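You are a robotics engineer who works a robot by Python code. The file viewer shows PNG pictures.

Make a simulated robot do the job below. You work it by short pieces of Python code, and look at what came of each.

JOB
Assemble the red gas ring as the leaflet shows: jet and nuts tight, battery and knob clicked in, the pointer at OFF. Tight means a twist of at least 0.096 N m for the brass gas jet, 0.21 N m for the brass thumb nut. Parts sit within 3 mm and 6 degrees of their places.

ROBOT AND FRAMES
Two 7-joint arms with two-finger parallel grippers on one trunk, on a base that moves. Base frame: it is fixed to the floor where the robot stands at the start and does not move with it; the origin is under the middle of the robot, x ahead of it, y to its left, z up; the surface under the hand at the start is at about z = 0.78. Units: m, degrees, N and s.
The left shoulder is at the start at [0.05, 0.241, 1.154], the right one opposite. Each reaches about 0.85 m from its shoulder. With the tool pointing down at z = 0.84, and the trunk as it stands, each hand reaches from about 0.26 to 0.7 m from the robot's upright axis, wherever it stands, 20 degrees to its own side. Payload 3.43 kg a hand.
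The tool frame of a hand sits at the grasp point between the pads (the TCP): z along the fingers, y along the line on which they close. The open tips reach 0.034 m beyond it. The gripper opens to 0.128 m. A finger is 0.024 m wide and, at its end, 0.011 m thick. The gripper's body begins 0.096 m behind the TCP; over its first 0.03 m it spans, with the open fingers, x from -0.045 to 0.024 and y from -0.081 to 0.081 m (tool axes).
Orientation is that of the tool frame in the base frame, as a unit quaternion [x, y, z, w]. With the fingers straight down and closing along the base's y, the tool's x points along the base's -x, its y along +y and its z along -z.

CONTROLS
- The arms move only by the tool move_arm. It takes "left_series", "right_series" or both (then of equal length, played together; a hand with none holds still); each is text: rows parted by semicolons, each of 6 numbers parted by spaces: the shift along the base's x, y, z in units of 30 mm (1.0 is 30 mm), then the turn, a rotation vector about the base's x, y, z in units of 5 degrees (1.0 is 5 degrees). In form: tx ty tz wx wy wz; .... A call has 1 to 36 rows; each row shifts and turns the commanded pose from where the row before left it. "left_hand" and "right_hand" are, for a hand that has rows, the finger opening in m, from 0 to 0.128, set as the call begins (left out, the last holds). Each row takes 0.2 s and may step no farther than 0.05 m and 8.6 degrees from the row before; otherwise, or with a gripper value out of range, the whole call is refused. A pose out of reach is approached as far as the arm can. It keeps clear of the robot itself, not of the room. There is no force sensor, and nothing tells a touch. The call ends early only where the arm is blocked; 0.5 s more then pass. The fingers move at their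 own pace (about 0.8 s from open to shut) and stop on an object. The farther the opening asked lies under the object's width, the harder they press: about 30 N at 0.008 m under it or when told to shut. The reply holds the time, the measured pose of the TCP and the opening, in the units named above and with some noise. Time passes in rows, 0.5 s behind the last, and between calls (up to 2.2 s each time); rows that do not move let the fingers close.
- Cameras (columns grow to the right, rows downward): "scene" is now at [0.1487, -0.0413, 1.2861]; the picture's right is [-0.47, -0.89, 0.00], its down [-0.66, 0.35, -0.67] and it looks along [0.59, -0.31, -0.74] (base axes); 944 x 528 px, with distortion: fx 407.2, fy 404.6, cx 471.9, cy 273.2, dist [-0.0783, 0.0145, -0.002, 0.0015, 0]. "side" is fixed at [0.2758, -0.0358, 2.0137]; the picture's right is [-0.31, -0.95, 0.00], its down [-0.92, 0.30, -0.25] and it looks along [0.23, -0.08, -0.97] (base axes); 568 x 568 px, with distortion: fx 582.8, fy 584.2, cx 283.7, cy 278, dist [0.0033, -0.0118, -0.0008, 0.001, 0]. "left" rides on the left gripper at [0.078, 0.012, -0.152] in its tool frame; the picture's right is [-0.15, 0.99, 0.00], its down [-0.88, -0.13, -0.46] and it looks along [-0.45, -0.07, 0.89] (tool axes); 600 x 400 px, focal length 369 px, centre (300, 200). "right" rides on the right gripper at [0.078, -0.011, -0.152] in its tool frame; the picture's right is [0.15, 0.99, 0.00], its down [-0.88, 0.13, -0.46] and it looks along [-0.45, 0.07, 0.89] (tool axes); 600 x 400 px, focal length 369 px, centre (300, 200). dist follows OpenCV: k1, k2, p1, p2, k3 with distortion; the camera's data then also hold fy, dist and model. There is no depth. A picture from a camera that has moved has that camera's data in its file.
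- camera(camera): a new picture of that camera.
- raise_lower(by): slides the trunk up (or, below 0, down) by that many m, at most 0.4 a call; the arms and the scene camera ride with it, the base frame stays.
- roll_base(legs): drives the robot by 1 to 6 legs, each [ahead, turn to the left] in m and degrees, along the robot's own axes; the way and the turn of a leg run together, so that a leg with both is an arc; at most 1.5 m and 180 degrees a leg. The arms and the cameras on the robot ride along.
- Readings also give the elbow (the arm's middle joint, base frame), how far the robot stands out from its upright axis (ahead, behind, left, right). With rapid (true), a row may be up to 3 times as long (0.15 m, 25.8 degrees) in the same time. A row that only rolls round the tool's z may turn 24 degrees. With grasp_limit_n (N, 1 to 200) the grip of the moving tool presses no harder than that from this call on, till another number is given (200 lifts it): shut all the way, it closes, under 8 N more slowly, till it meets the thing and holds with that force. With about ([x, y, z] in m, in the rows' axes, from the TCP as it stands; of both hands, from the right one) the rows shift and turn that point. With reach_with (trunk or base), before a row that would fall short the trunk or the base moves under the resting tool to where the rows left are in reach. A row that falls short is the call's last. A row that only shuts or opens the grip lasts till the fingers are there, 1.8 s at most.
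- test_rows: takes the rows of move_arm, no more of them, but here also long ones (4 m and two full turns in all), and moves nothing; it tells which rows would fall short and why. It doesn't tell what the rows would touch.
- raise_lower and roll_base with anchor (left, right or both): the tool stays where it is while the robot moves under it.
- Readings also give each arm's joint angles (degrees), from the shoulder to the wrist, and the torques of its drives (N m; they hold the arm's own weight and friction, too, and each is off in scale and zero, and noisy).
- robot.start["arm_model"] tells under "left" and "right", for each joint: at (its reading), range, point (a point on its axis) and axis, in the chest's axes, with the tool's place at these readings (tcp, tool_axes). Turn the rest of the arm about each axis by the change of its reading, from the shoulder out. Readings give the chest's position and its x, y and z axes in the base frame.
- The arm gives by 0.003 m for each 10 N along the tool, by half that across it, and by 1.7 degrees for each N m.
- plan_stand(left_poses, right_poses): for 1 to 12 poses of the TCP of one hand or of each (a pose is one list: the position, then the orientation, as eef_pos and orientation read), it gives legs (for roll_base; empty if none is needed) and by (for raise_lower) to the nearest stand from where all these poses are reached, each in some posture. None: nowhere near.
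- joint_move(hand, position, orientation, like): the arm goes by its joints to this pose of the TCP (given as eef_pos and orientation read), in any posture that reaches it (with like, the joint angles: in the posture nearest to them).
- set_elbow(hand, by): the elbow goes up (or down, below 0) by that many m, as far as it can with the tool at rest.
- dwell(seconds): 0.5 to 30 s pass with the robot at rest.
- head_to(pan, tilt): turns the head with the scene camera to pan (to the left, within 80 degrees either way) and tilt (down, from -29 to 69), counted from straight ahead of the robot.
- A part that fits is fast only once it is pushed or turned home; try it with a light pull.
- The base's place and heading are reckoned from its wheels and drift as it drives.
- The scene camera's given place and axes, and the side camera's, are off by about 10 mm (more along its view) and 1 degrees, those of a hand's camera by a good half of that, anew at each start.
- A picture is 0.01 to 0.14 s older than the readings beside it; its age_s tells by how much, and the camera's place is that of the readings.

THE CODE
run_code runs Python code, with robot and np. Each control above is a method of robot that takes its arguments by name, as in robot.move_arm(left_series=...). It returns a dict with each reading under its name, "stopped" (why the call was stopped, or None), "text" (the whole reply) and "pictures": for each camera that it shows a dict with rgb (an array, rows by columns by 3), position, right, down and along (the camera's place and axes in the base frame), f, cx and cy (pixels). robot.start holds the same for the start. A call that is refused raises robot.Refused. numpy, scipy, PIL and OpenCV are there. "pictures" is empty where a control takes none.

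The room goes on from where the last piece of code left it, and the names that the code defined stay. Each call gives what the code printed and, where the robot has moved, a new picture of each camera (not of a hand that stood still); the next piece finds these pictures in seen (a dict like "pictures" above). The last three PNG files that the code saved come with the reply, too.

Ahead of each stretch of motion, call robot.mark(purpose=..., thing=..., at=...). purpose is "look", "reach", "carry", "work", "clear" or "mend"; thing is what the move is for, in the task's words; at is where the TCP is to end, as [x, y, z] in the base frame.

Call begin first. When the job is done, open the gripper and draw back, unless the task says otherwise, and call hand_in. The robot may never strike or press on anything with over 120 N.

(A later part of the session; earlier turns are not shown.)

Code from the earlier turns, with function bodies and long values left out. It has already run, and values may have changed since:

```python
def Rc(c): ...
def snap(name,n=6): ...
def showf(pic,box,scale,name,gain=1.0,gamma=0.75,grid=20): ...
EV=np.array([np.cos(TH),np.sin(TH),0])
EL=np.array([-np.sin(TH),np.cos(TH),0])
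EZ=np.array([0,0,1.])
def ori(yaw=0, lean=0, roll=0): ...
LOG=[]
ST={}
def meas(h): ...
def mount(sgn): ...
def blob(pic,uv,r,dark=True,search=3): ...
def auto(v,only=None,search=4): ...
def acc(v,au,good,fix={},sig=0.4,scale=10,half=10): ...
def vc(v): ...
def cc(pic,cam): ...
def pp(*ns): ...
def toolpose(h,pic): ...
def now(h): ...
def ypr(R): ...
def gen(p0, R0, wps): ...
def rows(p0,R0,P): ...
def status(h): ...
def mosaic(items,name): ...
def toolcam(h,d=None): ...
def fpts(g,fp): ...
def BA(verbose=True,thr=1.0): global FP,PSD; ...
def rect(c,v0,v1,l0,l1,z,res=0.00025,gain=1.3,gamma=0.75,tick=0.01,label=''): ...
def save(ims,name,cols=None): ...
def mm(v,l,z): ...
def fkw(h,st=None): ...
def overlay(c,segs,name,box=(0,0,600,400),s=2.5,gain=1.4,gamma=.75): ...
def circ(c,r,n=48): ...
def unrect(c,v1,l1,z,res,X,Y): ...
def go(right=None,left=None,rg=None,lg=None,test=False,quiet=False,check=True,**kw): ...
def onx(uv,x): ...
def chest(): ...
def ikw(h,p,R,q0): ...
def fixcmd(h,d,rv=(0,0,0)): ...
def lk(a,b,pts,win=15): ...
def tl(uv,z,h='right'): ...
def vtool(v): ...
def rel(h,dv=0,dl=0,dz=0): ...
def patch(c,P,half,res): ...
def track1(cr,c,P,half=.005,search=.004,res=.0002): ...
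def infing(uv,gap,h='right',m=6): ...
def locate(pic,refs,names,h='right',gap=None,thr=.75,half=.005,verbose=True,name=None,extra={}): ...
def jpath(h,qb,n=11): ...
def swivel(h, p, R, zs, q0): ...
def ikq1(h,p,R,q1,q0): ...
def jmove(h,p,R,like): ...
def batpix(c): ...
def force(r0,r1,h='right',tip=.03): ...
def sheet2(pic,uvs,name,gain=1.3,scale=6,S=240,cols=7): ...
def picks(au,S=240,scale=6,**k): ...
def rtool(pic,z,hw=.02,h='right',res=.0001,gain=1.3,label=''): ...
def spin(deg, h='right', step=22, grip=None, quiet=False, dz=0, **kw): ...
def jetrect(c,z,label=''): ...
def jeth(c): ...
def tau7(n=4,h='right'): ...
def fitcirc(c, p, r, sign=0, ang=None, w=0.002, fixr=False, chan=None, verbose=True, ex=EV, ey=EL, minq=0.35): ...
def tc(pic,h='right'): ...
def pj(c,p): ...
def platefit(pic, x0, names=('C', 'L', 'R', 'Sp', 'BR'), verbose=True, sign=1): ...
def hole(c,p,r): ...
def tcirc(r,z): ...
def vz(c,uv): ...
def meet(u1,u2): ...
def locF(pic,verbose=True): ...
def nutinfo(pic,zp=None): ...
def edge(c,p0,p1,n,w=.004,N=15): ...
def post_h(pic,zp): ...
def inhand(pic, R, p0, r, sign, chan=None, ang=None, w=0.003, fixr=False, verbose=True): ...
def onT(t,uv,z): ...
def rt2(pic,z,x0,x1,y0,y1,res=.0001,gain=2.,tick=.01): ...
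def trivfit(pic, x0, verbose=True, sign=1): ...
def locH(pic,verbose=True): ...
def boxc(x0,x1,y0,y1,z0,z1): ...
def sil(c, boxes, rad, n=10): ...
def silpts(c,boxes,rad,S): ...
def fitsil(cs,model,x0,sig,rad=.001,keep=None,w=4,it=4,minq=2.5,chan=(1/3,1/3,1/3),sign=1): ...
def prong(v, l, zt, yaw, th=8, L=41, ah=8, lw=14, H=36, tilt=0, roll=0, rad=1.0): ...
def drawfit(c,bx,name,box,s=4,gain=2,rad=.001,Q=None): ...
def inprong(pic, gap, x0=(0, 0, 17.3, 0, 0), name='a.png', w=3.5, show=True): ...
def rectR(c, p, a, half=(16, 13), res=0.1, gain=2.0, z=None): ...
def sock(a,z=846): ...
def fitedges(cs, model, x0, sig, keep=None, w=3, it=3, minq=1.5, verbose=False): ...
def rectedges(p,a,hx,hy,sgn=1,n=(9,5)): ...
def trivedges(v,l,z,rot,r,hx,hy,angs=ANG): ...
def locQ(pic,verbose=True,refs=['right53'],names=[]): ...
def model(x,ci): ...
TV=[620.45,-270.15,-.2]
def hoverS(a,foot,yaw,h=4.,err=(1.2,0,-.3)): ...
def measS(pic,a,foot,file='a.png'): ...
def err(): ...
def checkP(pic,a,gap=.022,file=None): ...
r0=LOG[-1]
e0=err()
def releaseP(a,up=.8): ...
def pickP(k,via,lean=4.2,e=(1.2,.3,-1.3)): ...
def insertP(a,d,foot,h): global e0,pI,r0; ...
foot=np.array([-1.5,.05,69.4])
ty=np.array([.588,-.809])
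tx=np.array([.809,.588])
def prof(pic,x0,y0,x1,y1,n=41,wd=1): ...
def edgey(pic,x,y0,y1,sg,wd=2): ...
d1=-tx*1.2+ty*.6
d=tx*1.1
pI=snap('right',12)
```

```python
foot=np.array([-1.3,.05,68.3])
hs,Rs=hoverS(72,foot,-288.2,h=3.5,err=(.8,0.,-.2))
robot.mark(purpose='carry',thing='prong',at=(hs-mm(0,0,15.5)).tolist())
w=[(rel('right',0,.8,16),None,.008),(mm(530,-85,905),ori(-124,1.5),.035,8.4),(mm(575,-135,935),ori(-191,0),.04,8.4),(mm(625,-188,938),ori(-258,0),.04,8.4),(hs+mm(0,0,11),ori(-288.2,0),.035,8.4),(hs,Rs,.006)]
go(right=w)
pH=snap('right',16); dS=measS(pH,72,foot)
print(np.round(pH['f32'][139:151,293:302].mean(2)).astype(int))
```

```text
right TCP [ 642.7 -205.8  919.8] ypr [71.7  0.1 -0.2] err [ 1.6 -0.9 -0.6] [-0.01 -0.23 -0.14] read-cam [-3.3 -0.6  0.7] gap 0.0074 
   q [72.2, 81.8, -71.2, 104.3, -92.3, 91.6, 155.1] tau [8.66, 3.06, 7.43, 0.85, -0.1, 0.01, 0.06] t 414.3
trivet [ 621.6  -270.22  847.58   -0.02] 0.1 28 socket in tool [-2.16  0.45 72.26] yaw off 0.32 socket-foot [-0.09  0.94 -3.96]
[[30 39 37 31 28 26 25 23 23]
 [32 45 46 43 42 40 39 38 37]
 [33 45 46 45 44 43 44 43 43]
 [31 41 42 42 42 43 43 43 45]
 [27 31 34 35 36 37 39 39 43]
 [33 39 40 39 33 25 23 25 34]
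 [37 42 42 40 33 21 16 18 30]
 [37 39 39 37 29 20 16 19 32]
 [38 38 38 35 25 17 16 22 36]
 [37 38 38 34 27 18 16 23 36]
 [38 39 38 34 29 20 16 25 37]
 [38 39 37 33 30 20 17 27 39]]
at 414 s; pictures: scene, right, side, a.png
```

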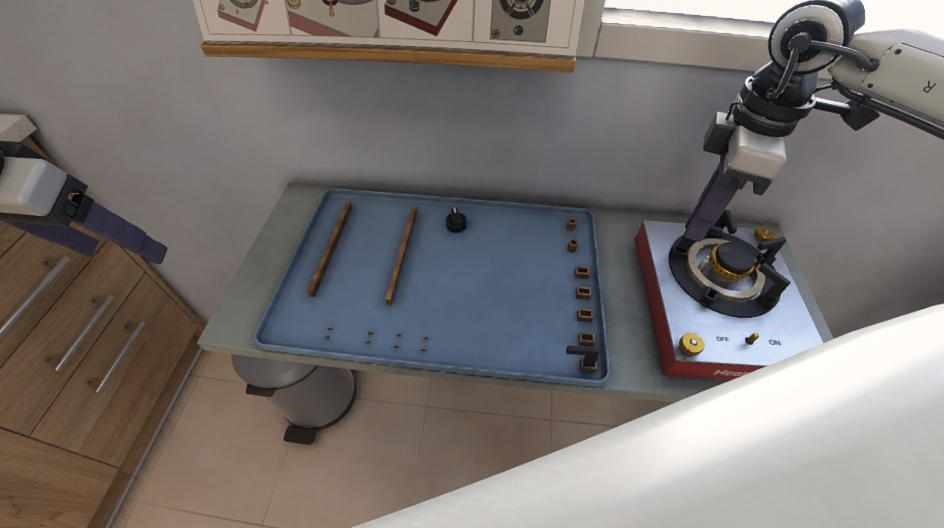

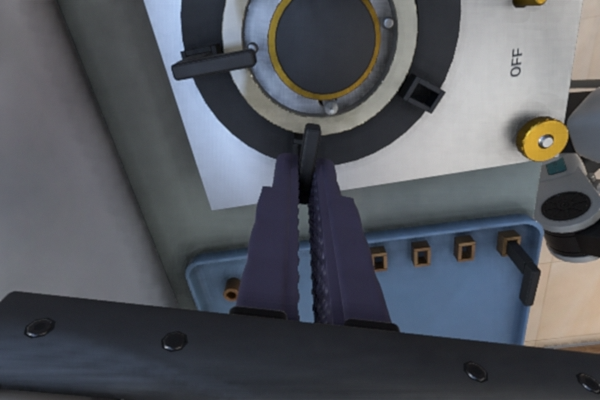

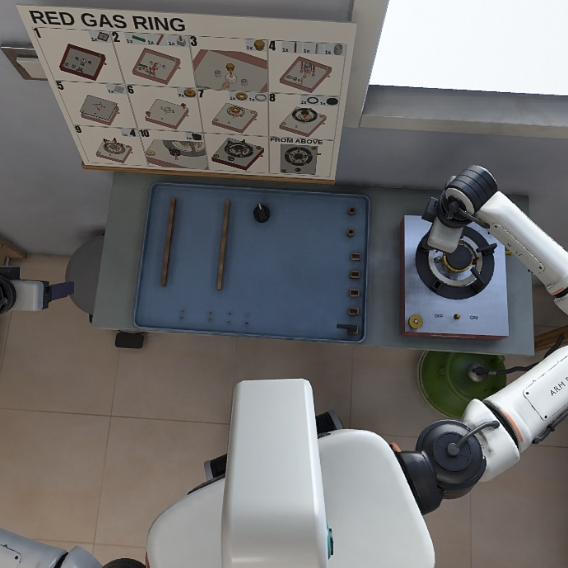

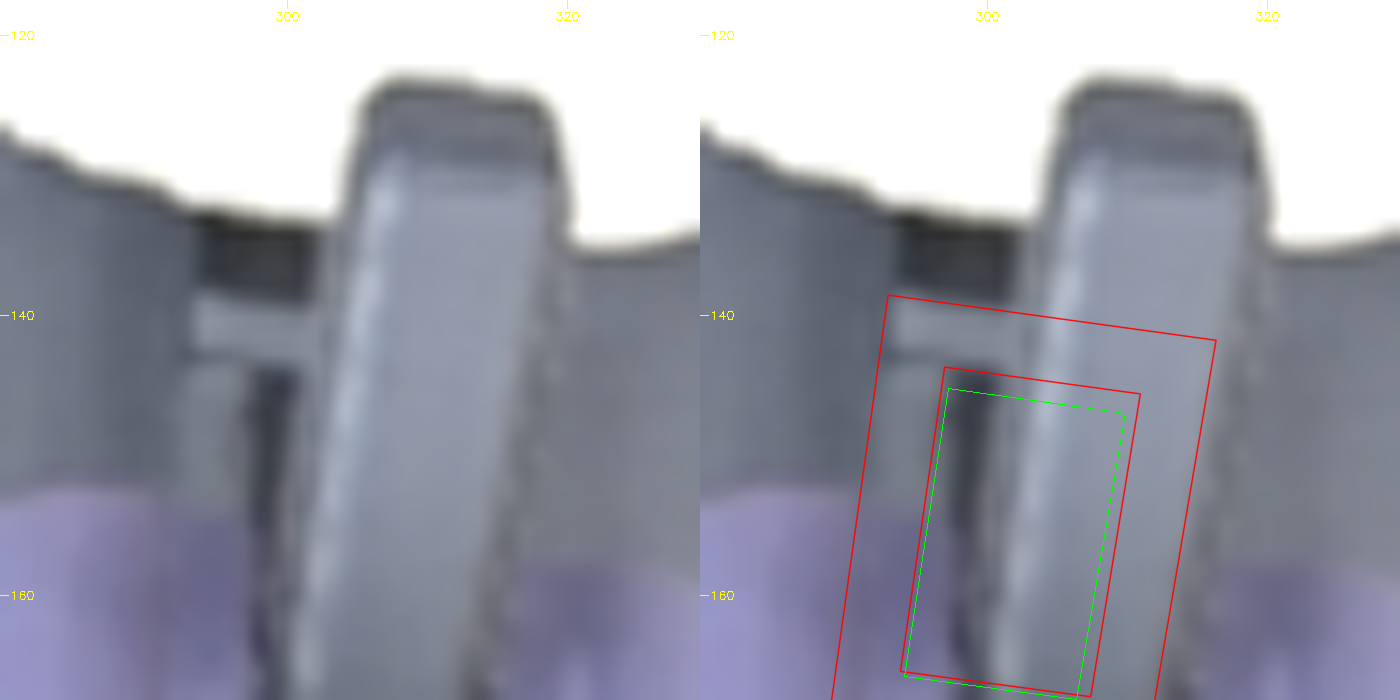

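```python
foot=np.array([-2.2,.05,68.0]); r0=LOG[-1]; e0=err()
go(right=[(rel('right',-.64,.63,-3),None,.0015),(rel('right',-.64,.63,-5.8),None,.001)],quiet=True)
print('F',force(r0,LOG[-1]),err()-e0)
pI=snap('right',16); dS=measS(pI,72,foot)
print(np.round(pI['f32'][141:153,293:302].mean(2)).astype(int))
```

```text
F [0.  0.4 0.9] [-0.6  1.9  1.5]
trivet [ 620.57 -268.45  848.19   -0.13] 0.09 28 socket in tool [-1.41 -0.12 67.31] yaw off 0.1 socket-foot [-0.09 -0.8   0.69]
[[39 37 35 34 31 28 26 25 28]
 [41 42 41 42 40 37 36 35 37]
 [40 43 43 43 41 39 39 38 40]
 [36 38 39 41 39 38 38 38 40]
 [28 27 29 30 29 29 33 35 39]
 [36 36 34 25 13 12 15 21 35]
 [38 39 36 22  8  8  9 17 33]
 [36 36 34 20 12 13 12 20 34]
 [34 35 32 20 14 14 13 22 36]
 [33 33 29 20 16 14 14 24 35]
 [31 31 26 20 17 14 15 24 33]
 [30 29 24 19 17 14 17 27 32]]
at 416 s; pictures: scene, right, side, a.png
```

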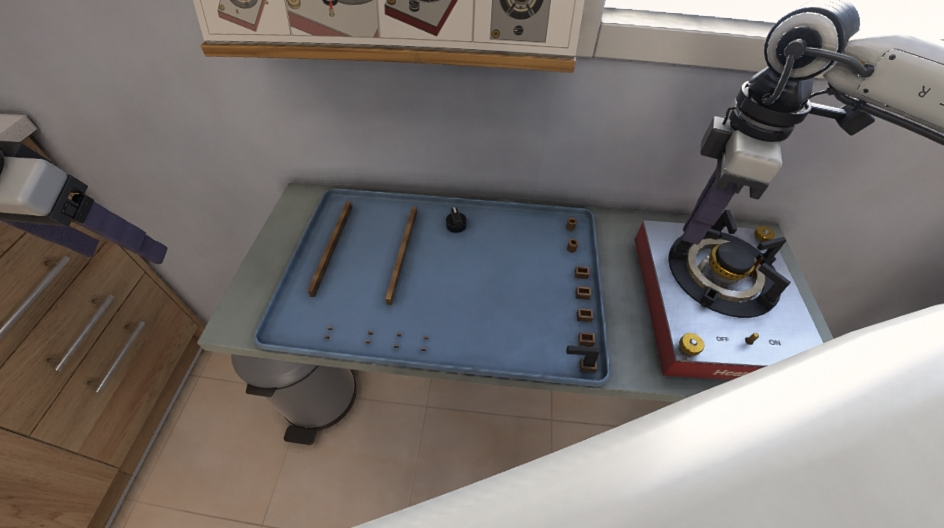

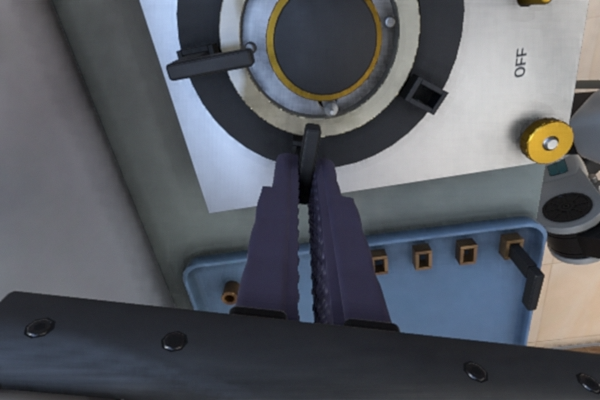

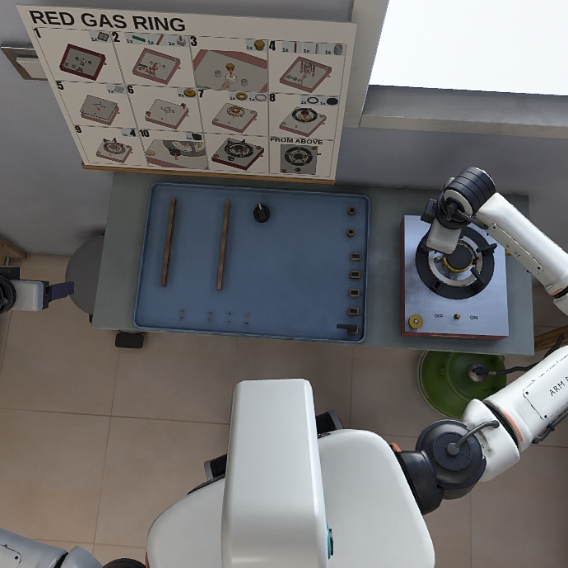

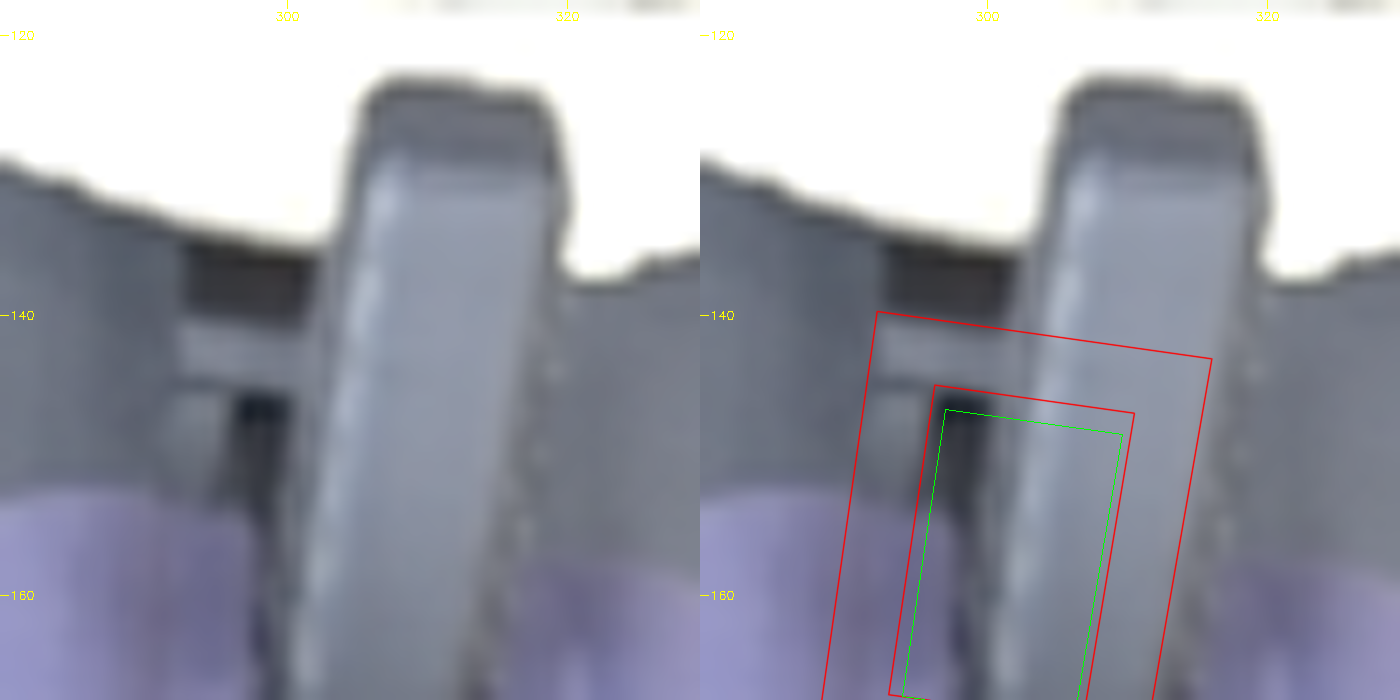

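```python
tx=np.array([-.309,-.951]); ty=np.array([-.95,.312]); d=tx*.4
go(right=[(rel('right',d[0],d[1],-3),None,.001)],quiet=True)
F=force(r0,LOG[-1]); e=err()-e0; print('F',F,e)
pI=snap('right',16); dS=measS(pI,72,foot)
print(np.round(pI['f32'][141:153,293:302].mean(2)).astype(int))
```

```text
F [0.4 0.5 0.5] [-0.9  0.6  0.6]
trivet [ 621.3  -270.17  848.36    0.07] 0.1 28 socket in tool [-1.76 -0.91 63.25] yaw off 0.29 socket-foot [ 0.75 -0.72  4.76]
[[15 15 16 16 17 17 17 16 24]
 [22 20 20 20 20 19 19 18 24]
 [33 32 31 30 27 26 25 22 29]
 [37 38 38 37 34 34 33 33 36]
 [36 38 38 37 36 36 36 36 38]
 [33 35 36 35 35 36 37 36 38]
 [29 30 28 24 26 30 32 33 36]
 [32 32 23 12 13 17 17 23 33]
 [34 33 21  8 11 12 10 20 34]
 [33 31 18  7 13 13 12 22 34]
 [31 28 13  6 14 13 13 24 33]
 [30 26 10  8 15 14 16 27 32]]
at 417 s; pictures: scene, right, side, a.png
```

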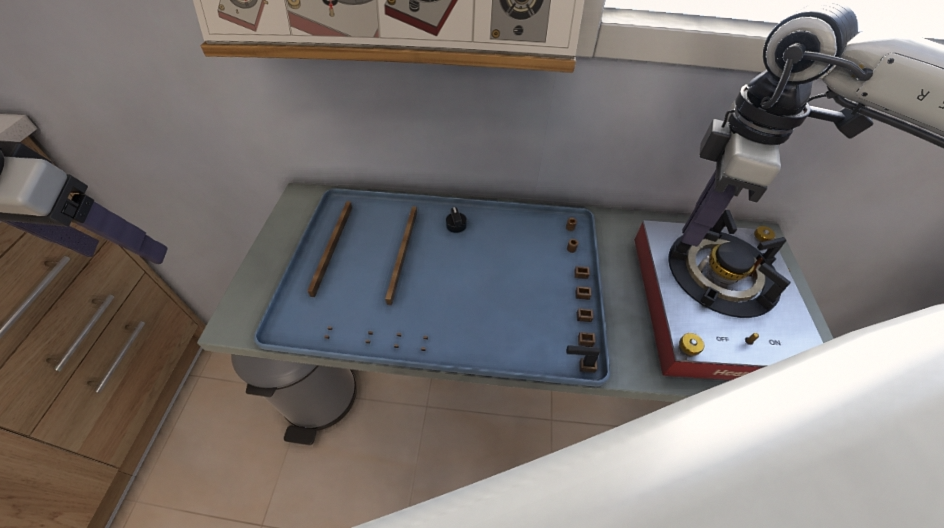

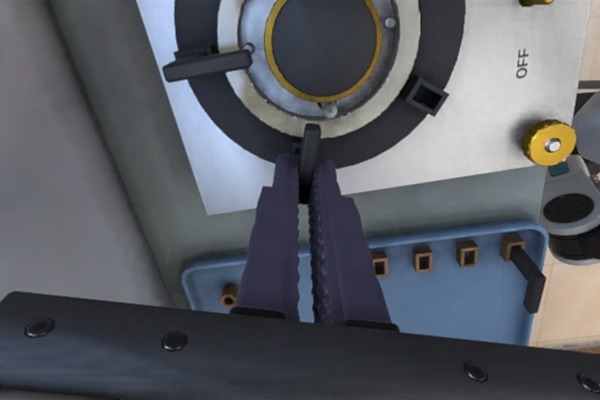

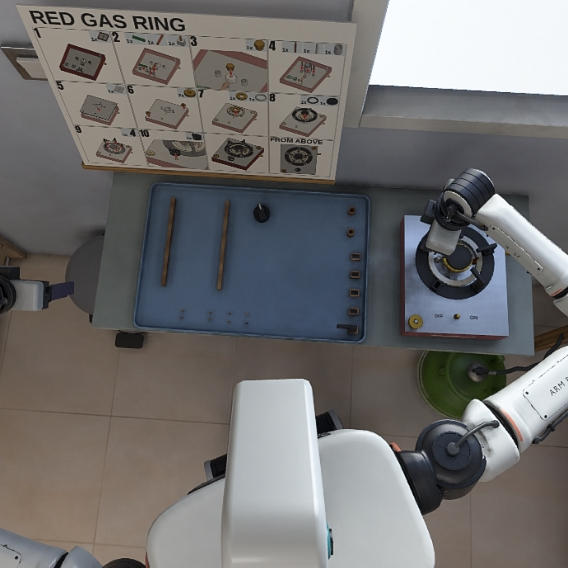

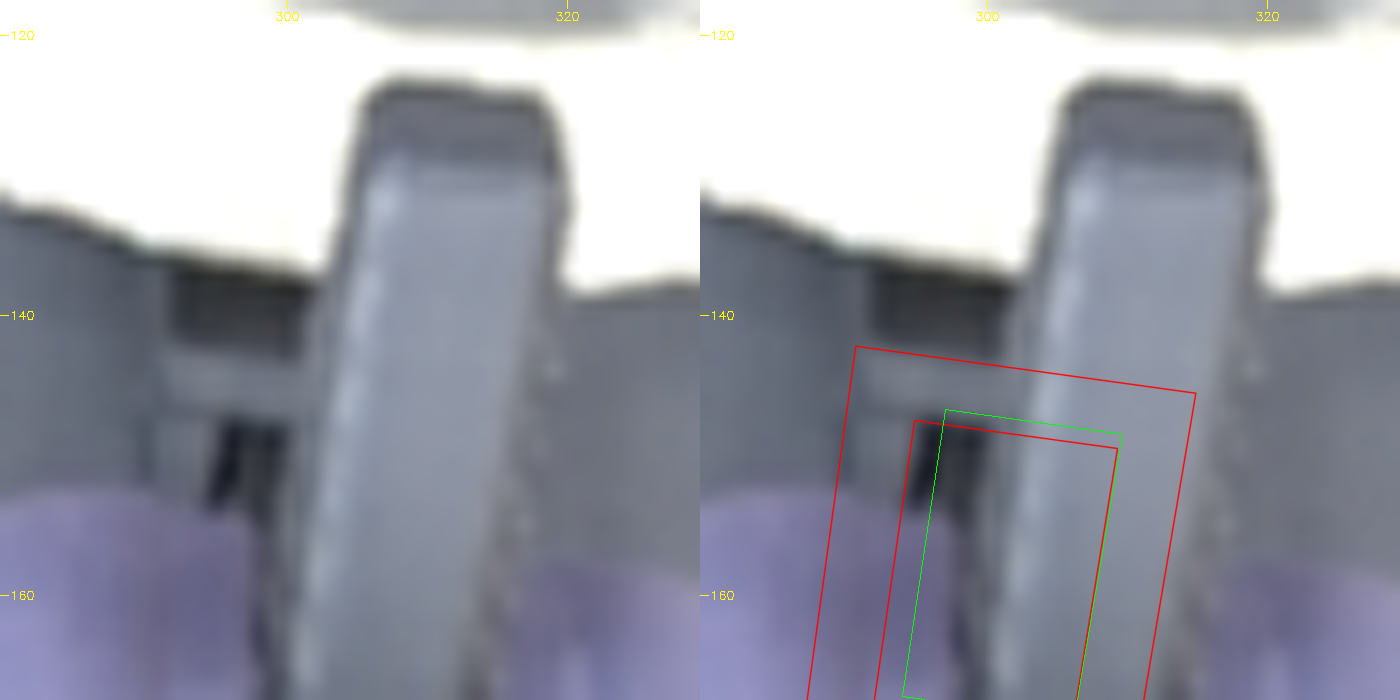

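```python
d=-tx*.5-ty*.5
go(right=[(rel('right',d[0],d[1],-8.6),ori(-288.2,-.9),.0025)],quiet=True)
F=force(r0,LOG[-1]); e=err()-e0; print('F',F,e)
pI=snap('right',12); dS=measS(pI,72,foot)
```

```text
F [ 0.7  0.6 -0.1] [-0.6  0.6  1.3]
trivet [ 620.99 -270.04  848.42    0.01] 0.11 28 socket in tool [-2.14  0.02 55.29] yaw off 0.23 socket-foot [ 0.02  0.13 12.71]
at 418 s; pictures: scene, right, side, a.png
```

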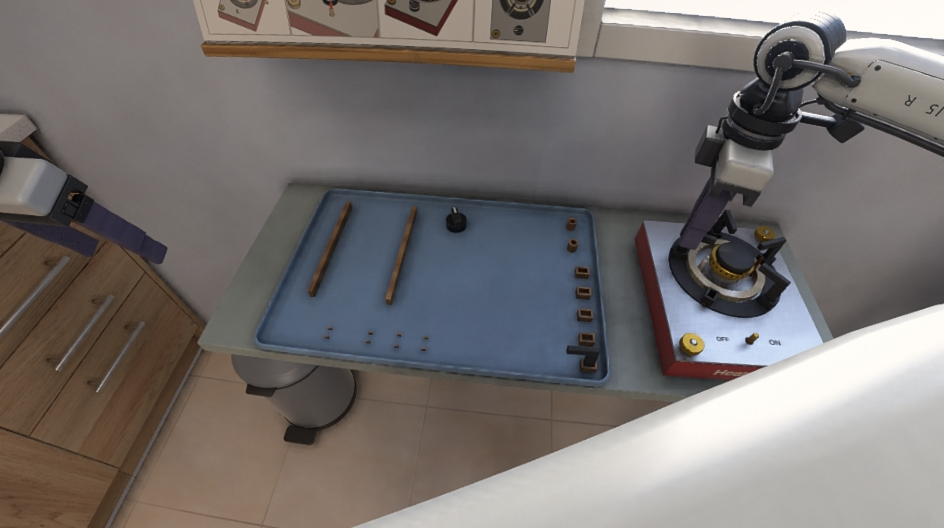

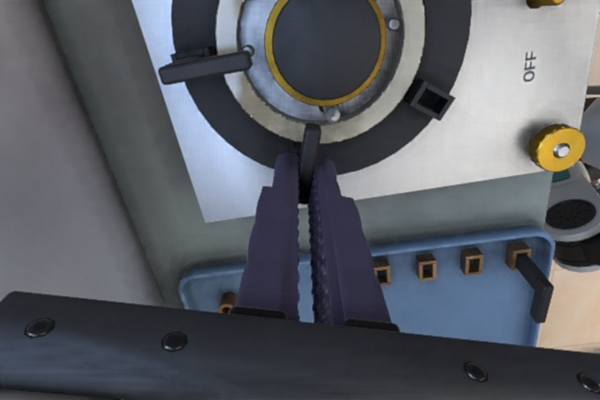

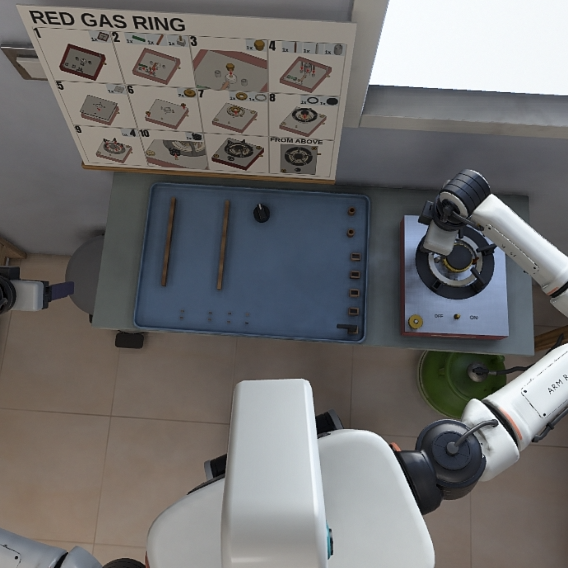

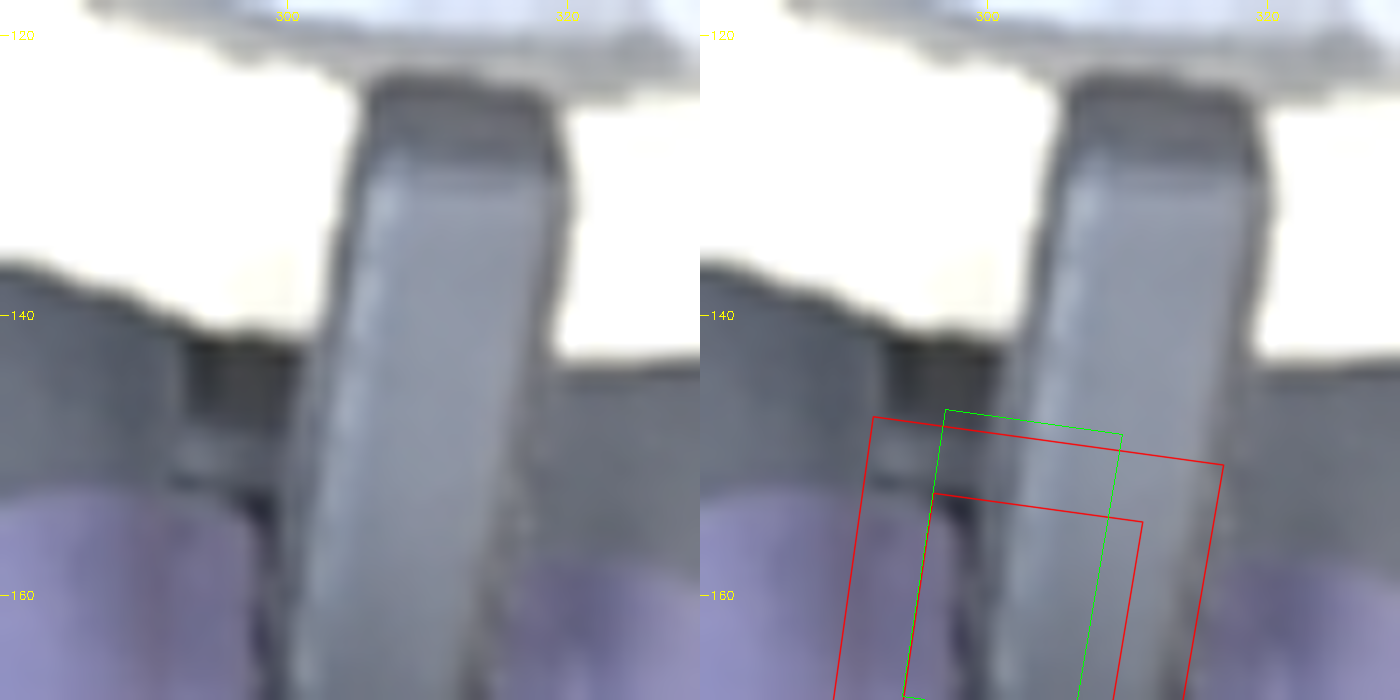

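```python
go(right=[(rel('right',0,0,-1.4),None,.001)],quiet=True); print('F',force(r0,LOG[-1]),err()-e0)
releaseP(72,up=.2)
xh=pickP(5,[(mm(600,-160,936),ori(-230,0),.045,8.4),(mm(520,-105,925),ori(-146,2),.045,8.4)],lean=3.9,e=(.8,.5,-1.0))
```

```text
F [-1.  -0.3  6.5] [-0.6  0.5  2.7]
trivet [ 619.92 -269.45  847.91   -0.01] prong tilt,side,yaw,dz [ 2.23 -0.1   0.04 -0.67] 0.15
right TCP [472.8 -61.5 852.2] ypr [-91.1   4.1  -0.2] err [ 0.7 -1.3  0.6] [-0.21  0.16 -0.28] read-cam [-1.9 -0.  -1.7] gap 0.0075 
   q [68.0, 64.0, -82.6, 134.6, -104.8, 91.9, 6.0] tau [8.57, 1.75, 5.74, 1.46, 0.04, 0.12, 0.02] t 428.7
in hand [ 0.25  0.44 17.79  0.24  0.36] 0.2
at 429 s; pictures: scene, right, side, b.png, a.png
```

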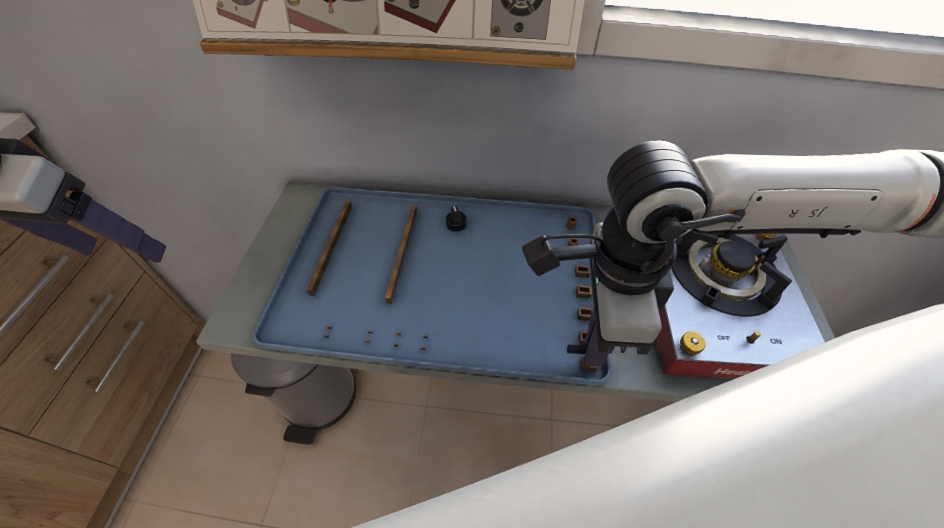

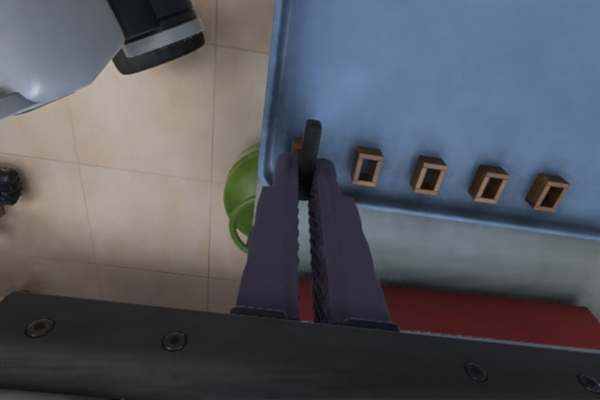

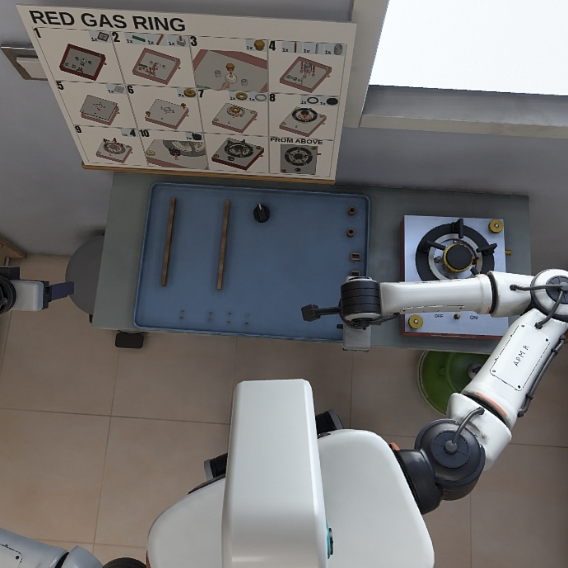

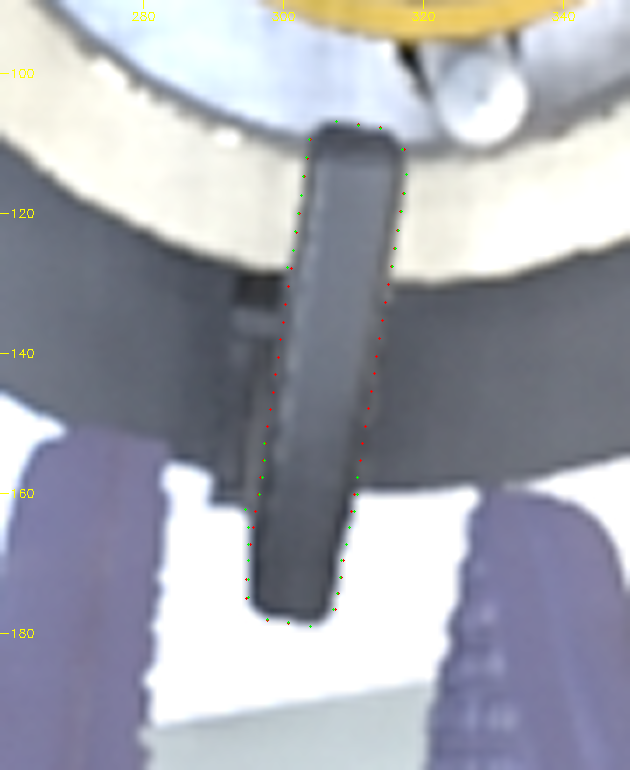

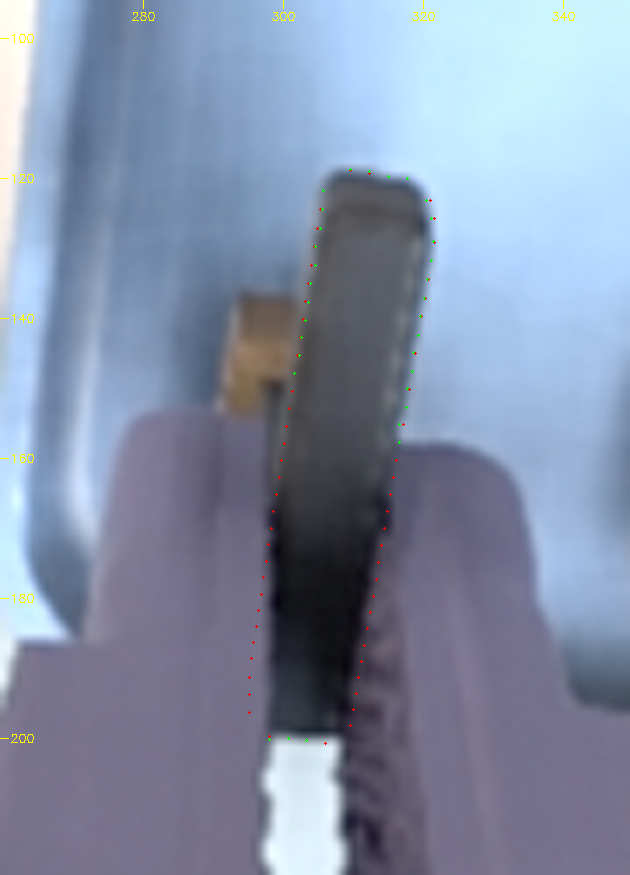

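```python
foot=np.array([.7,.05,68.5])
hs,Rs=hoverS(144,foot,-216.2,h=3.5,err=(.6,0.,-.0))
robot.mark(purpose='carry',thing='prong',at=(hs-mm(0,0,15.5)).tolist())
w=[(rel('right',0,1.,16),None,.008),(mm(490,-95,908),ori(-124,2),.035,8.4),(mm(532,-172,938),ori(-182,0),.04,8.4),(hs+mm(0,0,12),ori(-216.2,0),.035,8.6),(hs,Rs,.006)]
go(right=w)
pH=snap('right',16); dS=measS(pH,144,foot)
print(np.round(pH['f32'][136:151,293:302].mean(2)).astype(int))
```

```text
right TCP [ 563.  -228.7  920.3] ypr [143.6  -0.   -0.4] err [ 0.2 -0.3 -0.1] [ 0.34 -0.29 -0.16] read-cam [-1.5  0.5  0.8] gap 0.0074 
   q [69.2, 96.7, -71.6, 121.9, -89.2, 86.4, 86.5] tau [5.88, 2.98, 6.88, 0.11, -0.11, -0.01, 0.13] t 433.1
Traceback (most recent call last):
  File "code185", line 6, in measS
    x,res,d=fitedges([c],lambda x,ci:trivedges(x[0],x[1],x[2],x[3],70,7.49,4.47,an),[TV[0],TV[1],848.4,TV[2]],[2,2,1,.5],keep=lambda ci,u,P: not infing(u,gap,'right'),w=4)
            ~~~~~~~~^^^^^^^^^^^^^^^^^^^^^^^^^^^^^^^^^^^^^^^^^^^^^^^^^^^^^^^^^^^^^^^^^^^^^^^^^^^^^^^^^^^^^^^^^^^^^^^^^^^^^^^^^^^^^^^^^^^^^^^^^^^^^^^^^^^^^^^^^^^^^^^^^^^^^^^
  File "code182", line 10, in fitedges
    P,N,D=model(x,ci); uv,nr=pn(c,P,N,D); tt=np.linspace(-w,w,41); I=[];Q=[]
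          ~~~~~^^^^^^
  File "code185", line 6, in <lambda>
    x,res,d=fitedges([c],lambda x,ci:trivedges(x[0],x[1],x[2],x[3],70,7.49,4.47,an),[TV[0],TV[1],848.4,TV[2]],[2,2,1,.5],keep=lambda ci,u,P: not infing(u,gap,'right'),w=4)
                                     ~~~~~~~~~^^^^^^^^^^^^^^^^^^^^^^^^^^^^^^^^^^^^^
  File "code182", line 32, in trivedges
    return [np.concatenate([e[i] for e in E]) for i in range(3)]
            ~~~~~~~~~~~~~~^^^^^^^^^^^^^^^^^^^
ValueError: need at least one array to concatenate
at 433 s; pictures: scene, right, side
```

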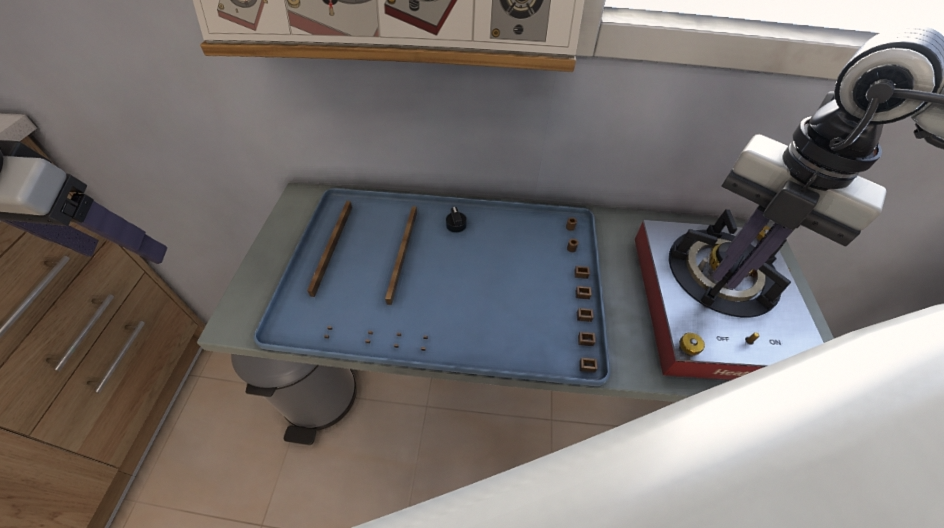

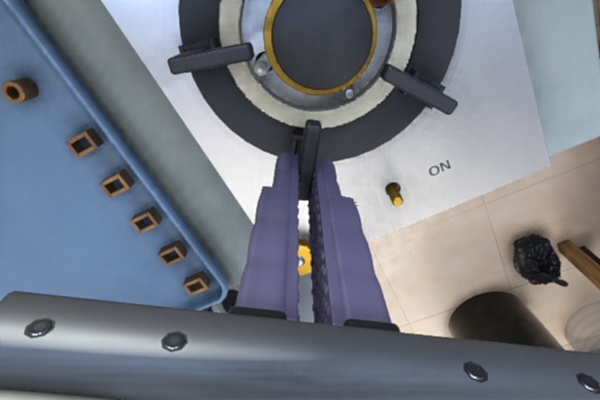

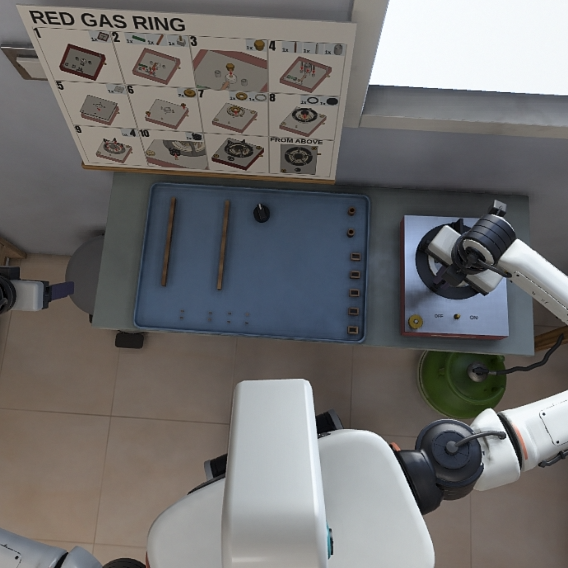

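```python
def ringT(pic,a,r=None):
    c=cc(pic,'right'); t=toolcam('right'); R=Rc(c).T@Rc(t); p=c['position']-R@t['position']
    an=np.radians(a+np.r_[np.arange(-115,-88,3),np.arange(-58,-16,3),np.arange(16,58,3),np.arange(88,115,3)])
    def mdl(x,ci):
        N=np.cos(an)[:,None]*EV+np.sin(an)[:,None]*EL
        return mm(x[0],x[1],x[2])+N*x[3]/1000,N,np.cross(EZ,N)
    x,res,d=fitedges([c],mdl,[TV[0],TV[1],836.3,80 if r is None else r],[2,2,2,.01],keep=lambda ci,u,P: not infing(u,ST['right_finger_gap'],'right'),w=5)
    S=mm(x[0]+70*np.cos(np.radians(a)),x[1]+70*np.sin(np.radians(a)),x[2]+12)
    print('ring',np.round(x,2),round(res,2),len(d[0][0]),'socket in tool',np.round(R.T@(S-p)*1000,2))
def corner(pic):
    showf(pic,(285,128,313,158),28,'a.png',2.6,grid=5); print(np.round(pic['f32'][137:152,293:302].mean(2)).astype(int))
ringT(pI,72); ringT(pH,144); corner(pH)
```

```text
ring [ 621.04 -270.36  839.98   80.  ] 0.1 35 socket in tool [-1.79 -0.14 51.73]
ring [ 621.19 -269.46  840.26   80.  ] 0.06 34 socket in tool [ 1.02 -0.68 68.01]
[[39 41 41 41 40 38 38 39 40]
 [36 38 39 39 39 37 37 38 40]
 [33 33 32 29 30 32 34 35 37]
 [39 38 36 24 21 23 24 24 29]
 [40 41 37 23 18 20 20 20 26]
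 [40 41 36 22 17 20 21 21 28]
 [40 41 33 21 17 21 25 24 29]
 [42 41 32 19 17 22 26 26 31]
 [43 42 30 18 18 24 27 27 32]
 [43 41 27 17 21 25 27 27 32]
 [43 41 24 15 21 25 27 28 33]
 [42 39 20 13 24 26 27 28 34]
 [42 38 18 12 27 26 27 29 34]
 [41 34 16 13 29 27 27 30 34]
 [40 30 11 15 32 28 26 30 33]]
at 433 s; pictures: a.png
```

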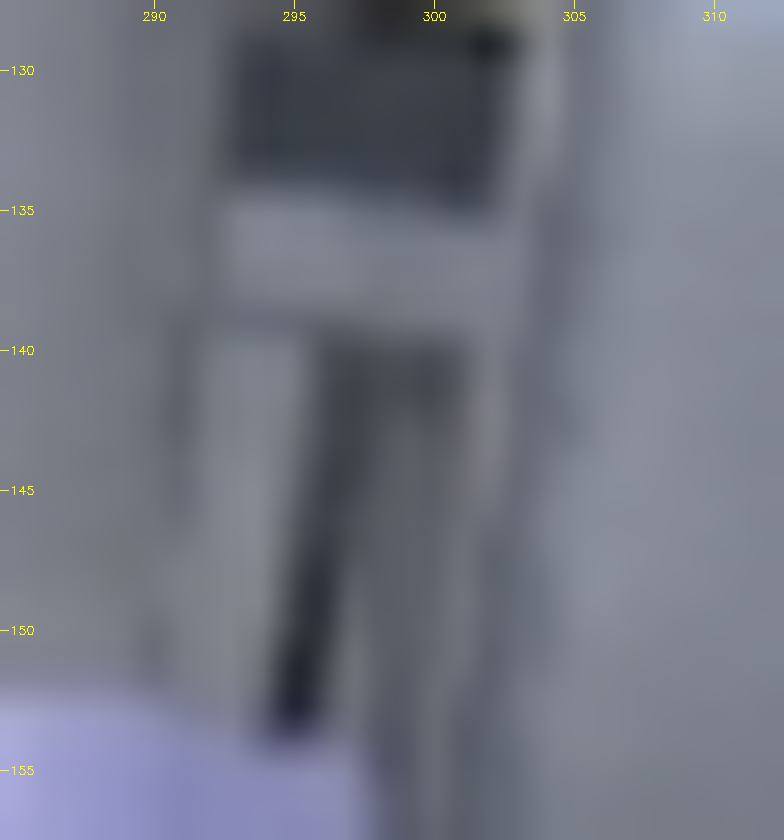

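```python
tx=np.array([.807,-.591]); ty=np.array([-.591,-.807]); r0=LOG[-1]; e0=err()
go(right=[(rel('right',0,.68,-2.4),None,.0012),(rel('right',0,.68,-5.4),None,.001)],quiet=True)
print('F',force(r0,LOG[-1]),err()-e0)
pI=snap('right',16); ringT(pI,144); corner(pI)
```

```text
F [-0.9  0.   7.5] [-0.2 -0.5  1.4]
ring [ 620.16 -269.59  839.36   80.  ] 0.11 34 socket in tool [ 0.45 -0.03 64.93]
[[29 34 34 32 29 27 27 26 24]
 [33 42 42 41 40 39 38 38 35]
 [35 44 43 42 42 41 41 41 39]
 [32 40 40 40 41 41 42 42 41]
 [29 34 36 38 37 38 38 40 40]
 [34 37 38 35 25 20 23 26 33]
 [37 40 40 35 19 16 23 22 30]
 [36 40 39 32 19 22 26 25 31]
 [37 39 38 28 17 23 26 26 32]
 [36 39 37 27 19 23 26 28 35]
 [34 36 35 24 19 22 25 28 34]
 [35 36 34 23 23 24 25 28 34]
 [36 36 33 22 25 25 26 29 35]
 [37 37 32 22 26 26 26 30 34]
 [37 36 31 23 29 26 26 29 32]]
at 435 s; pictures: scene, right, side, a.png
```

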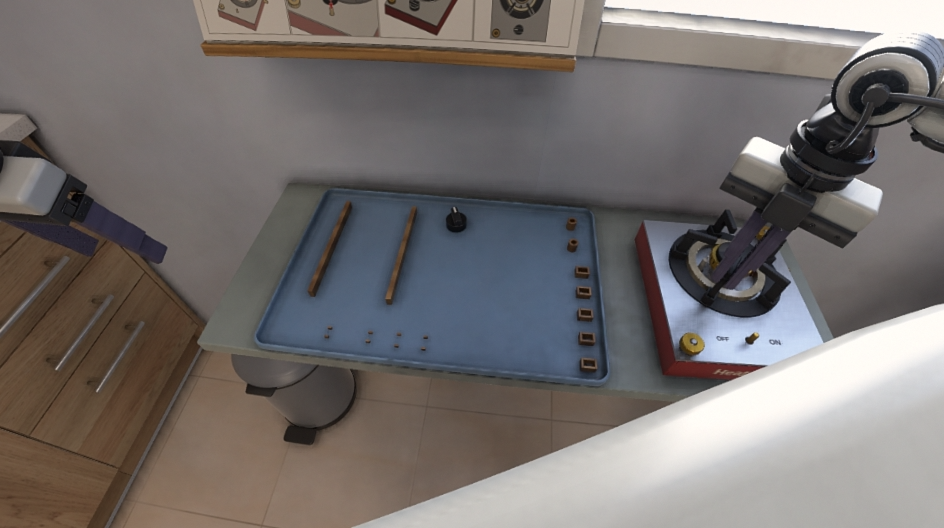

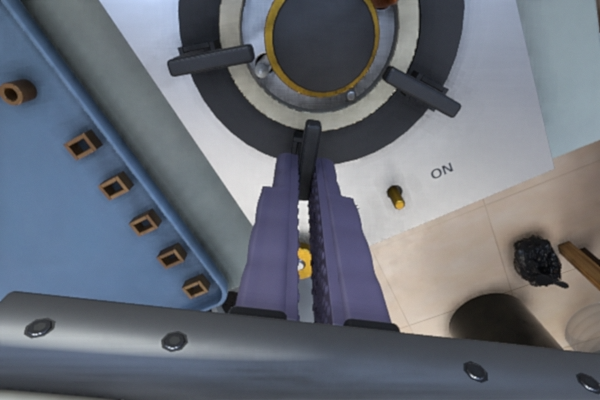

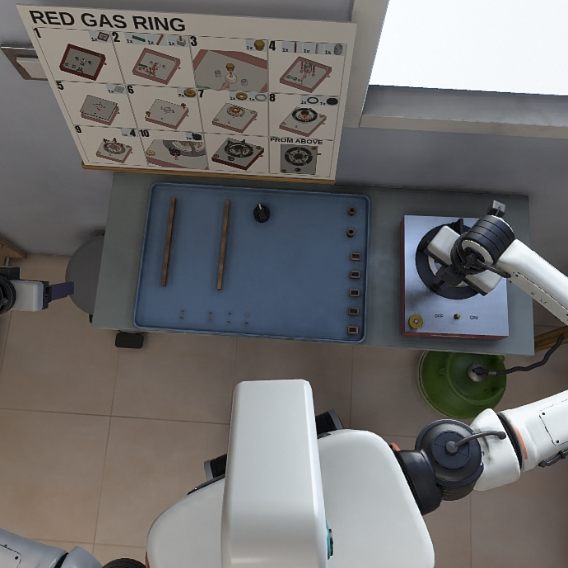

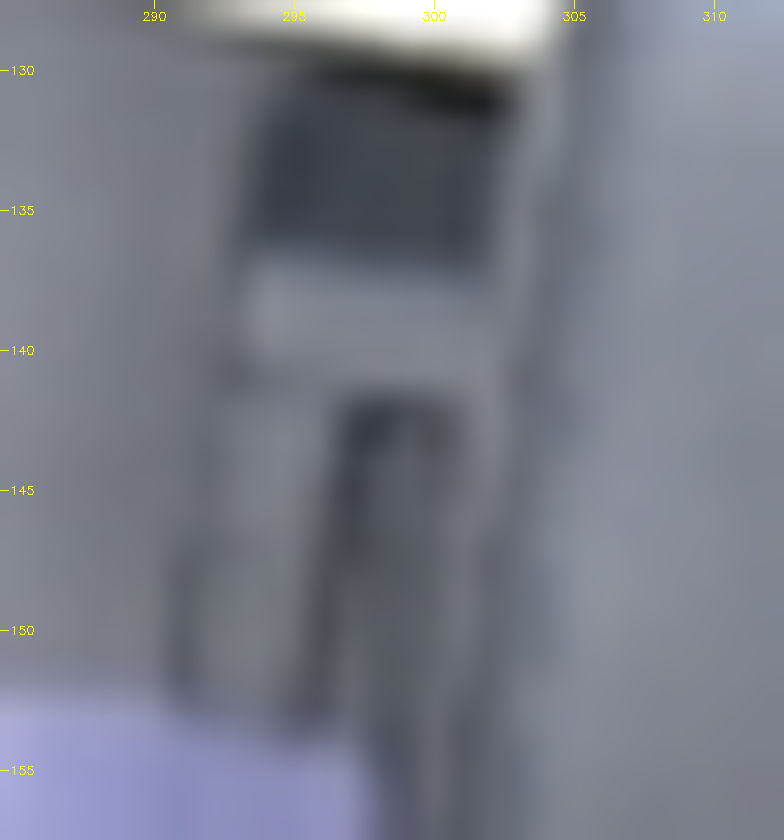

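```python
d1=-tx*.5; d=-tx*2.0
go(right=[(rel('right',d1[0],d1[1],.8),None,.001),(rel('right',d[0],d[1],.7),None,.00035)],quiet=True)
print('F',force(r0,LOG[-1]),err()-e0)
pI=snap('right',16); ringT(pI,144); corner(pI)
```

```text
F [ 2.  -0.1  1.4] [ 0.5 -1.3 -0.3]
ring [ 620.16 -269.98  839.84   80.  ] 0.08 33 socket in tool [ 1.53  0.09 63.46]
[[28 37 39 38 37 37 36 36 35]
 [29 37 38 38 39 39 38 39 39]
 [27 36 37 37 38 39 39 39 39]
 [25 32 35 37 36 37 38 38 39]
 [31 34 36 34 28 20 22 26 32]
 [33 36 37 34 23  9 10 12 25]
 [33 35 36 34 22 15 21 19 26]
 [34 35 35 33 22 20 25 24 30]
 [34 34 35 31 20 21 24 25 31]
 [34 35 35 29 18 21 24 26 34]
 [33 35 34 27 18 20 24 26 33]
 [33 35 33 27 24 22 23 27 33]
 [34 35 33 27 27 23 23 27 34]
 [34 34 32 23 26 24 24 28 33]
 [34 33 29 22 27 25 24 28 32]]
at 436 s; pictures: scene, side, a.png
```

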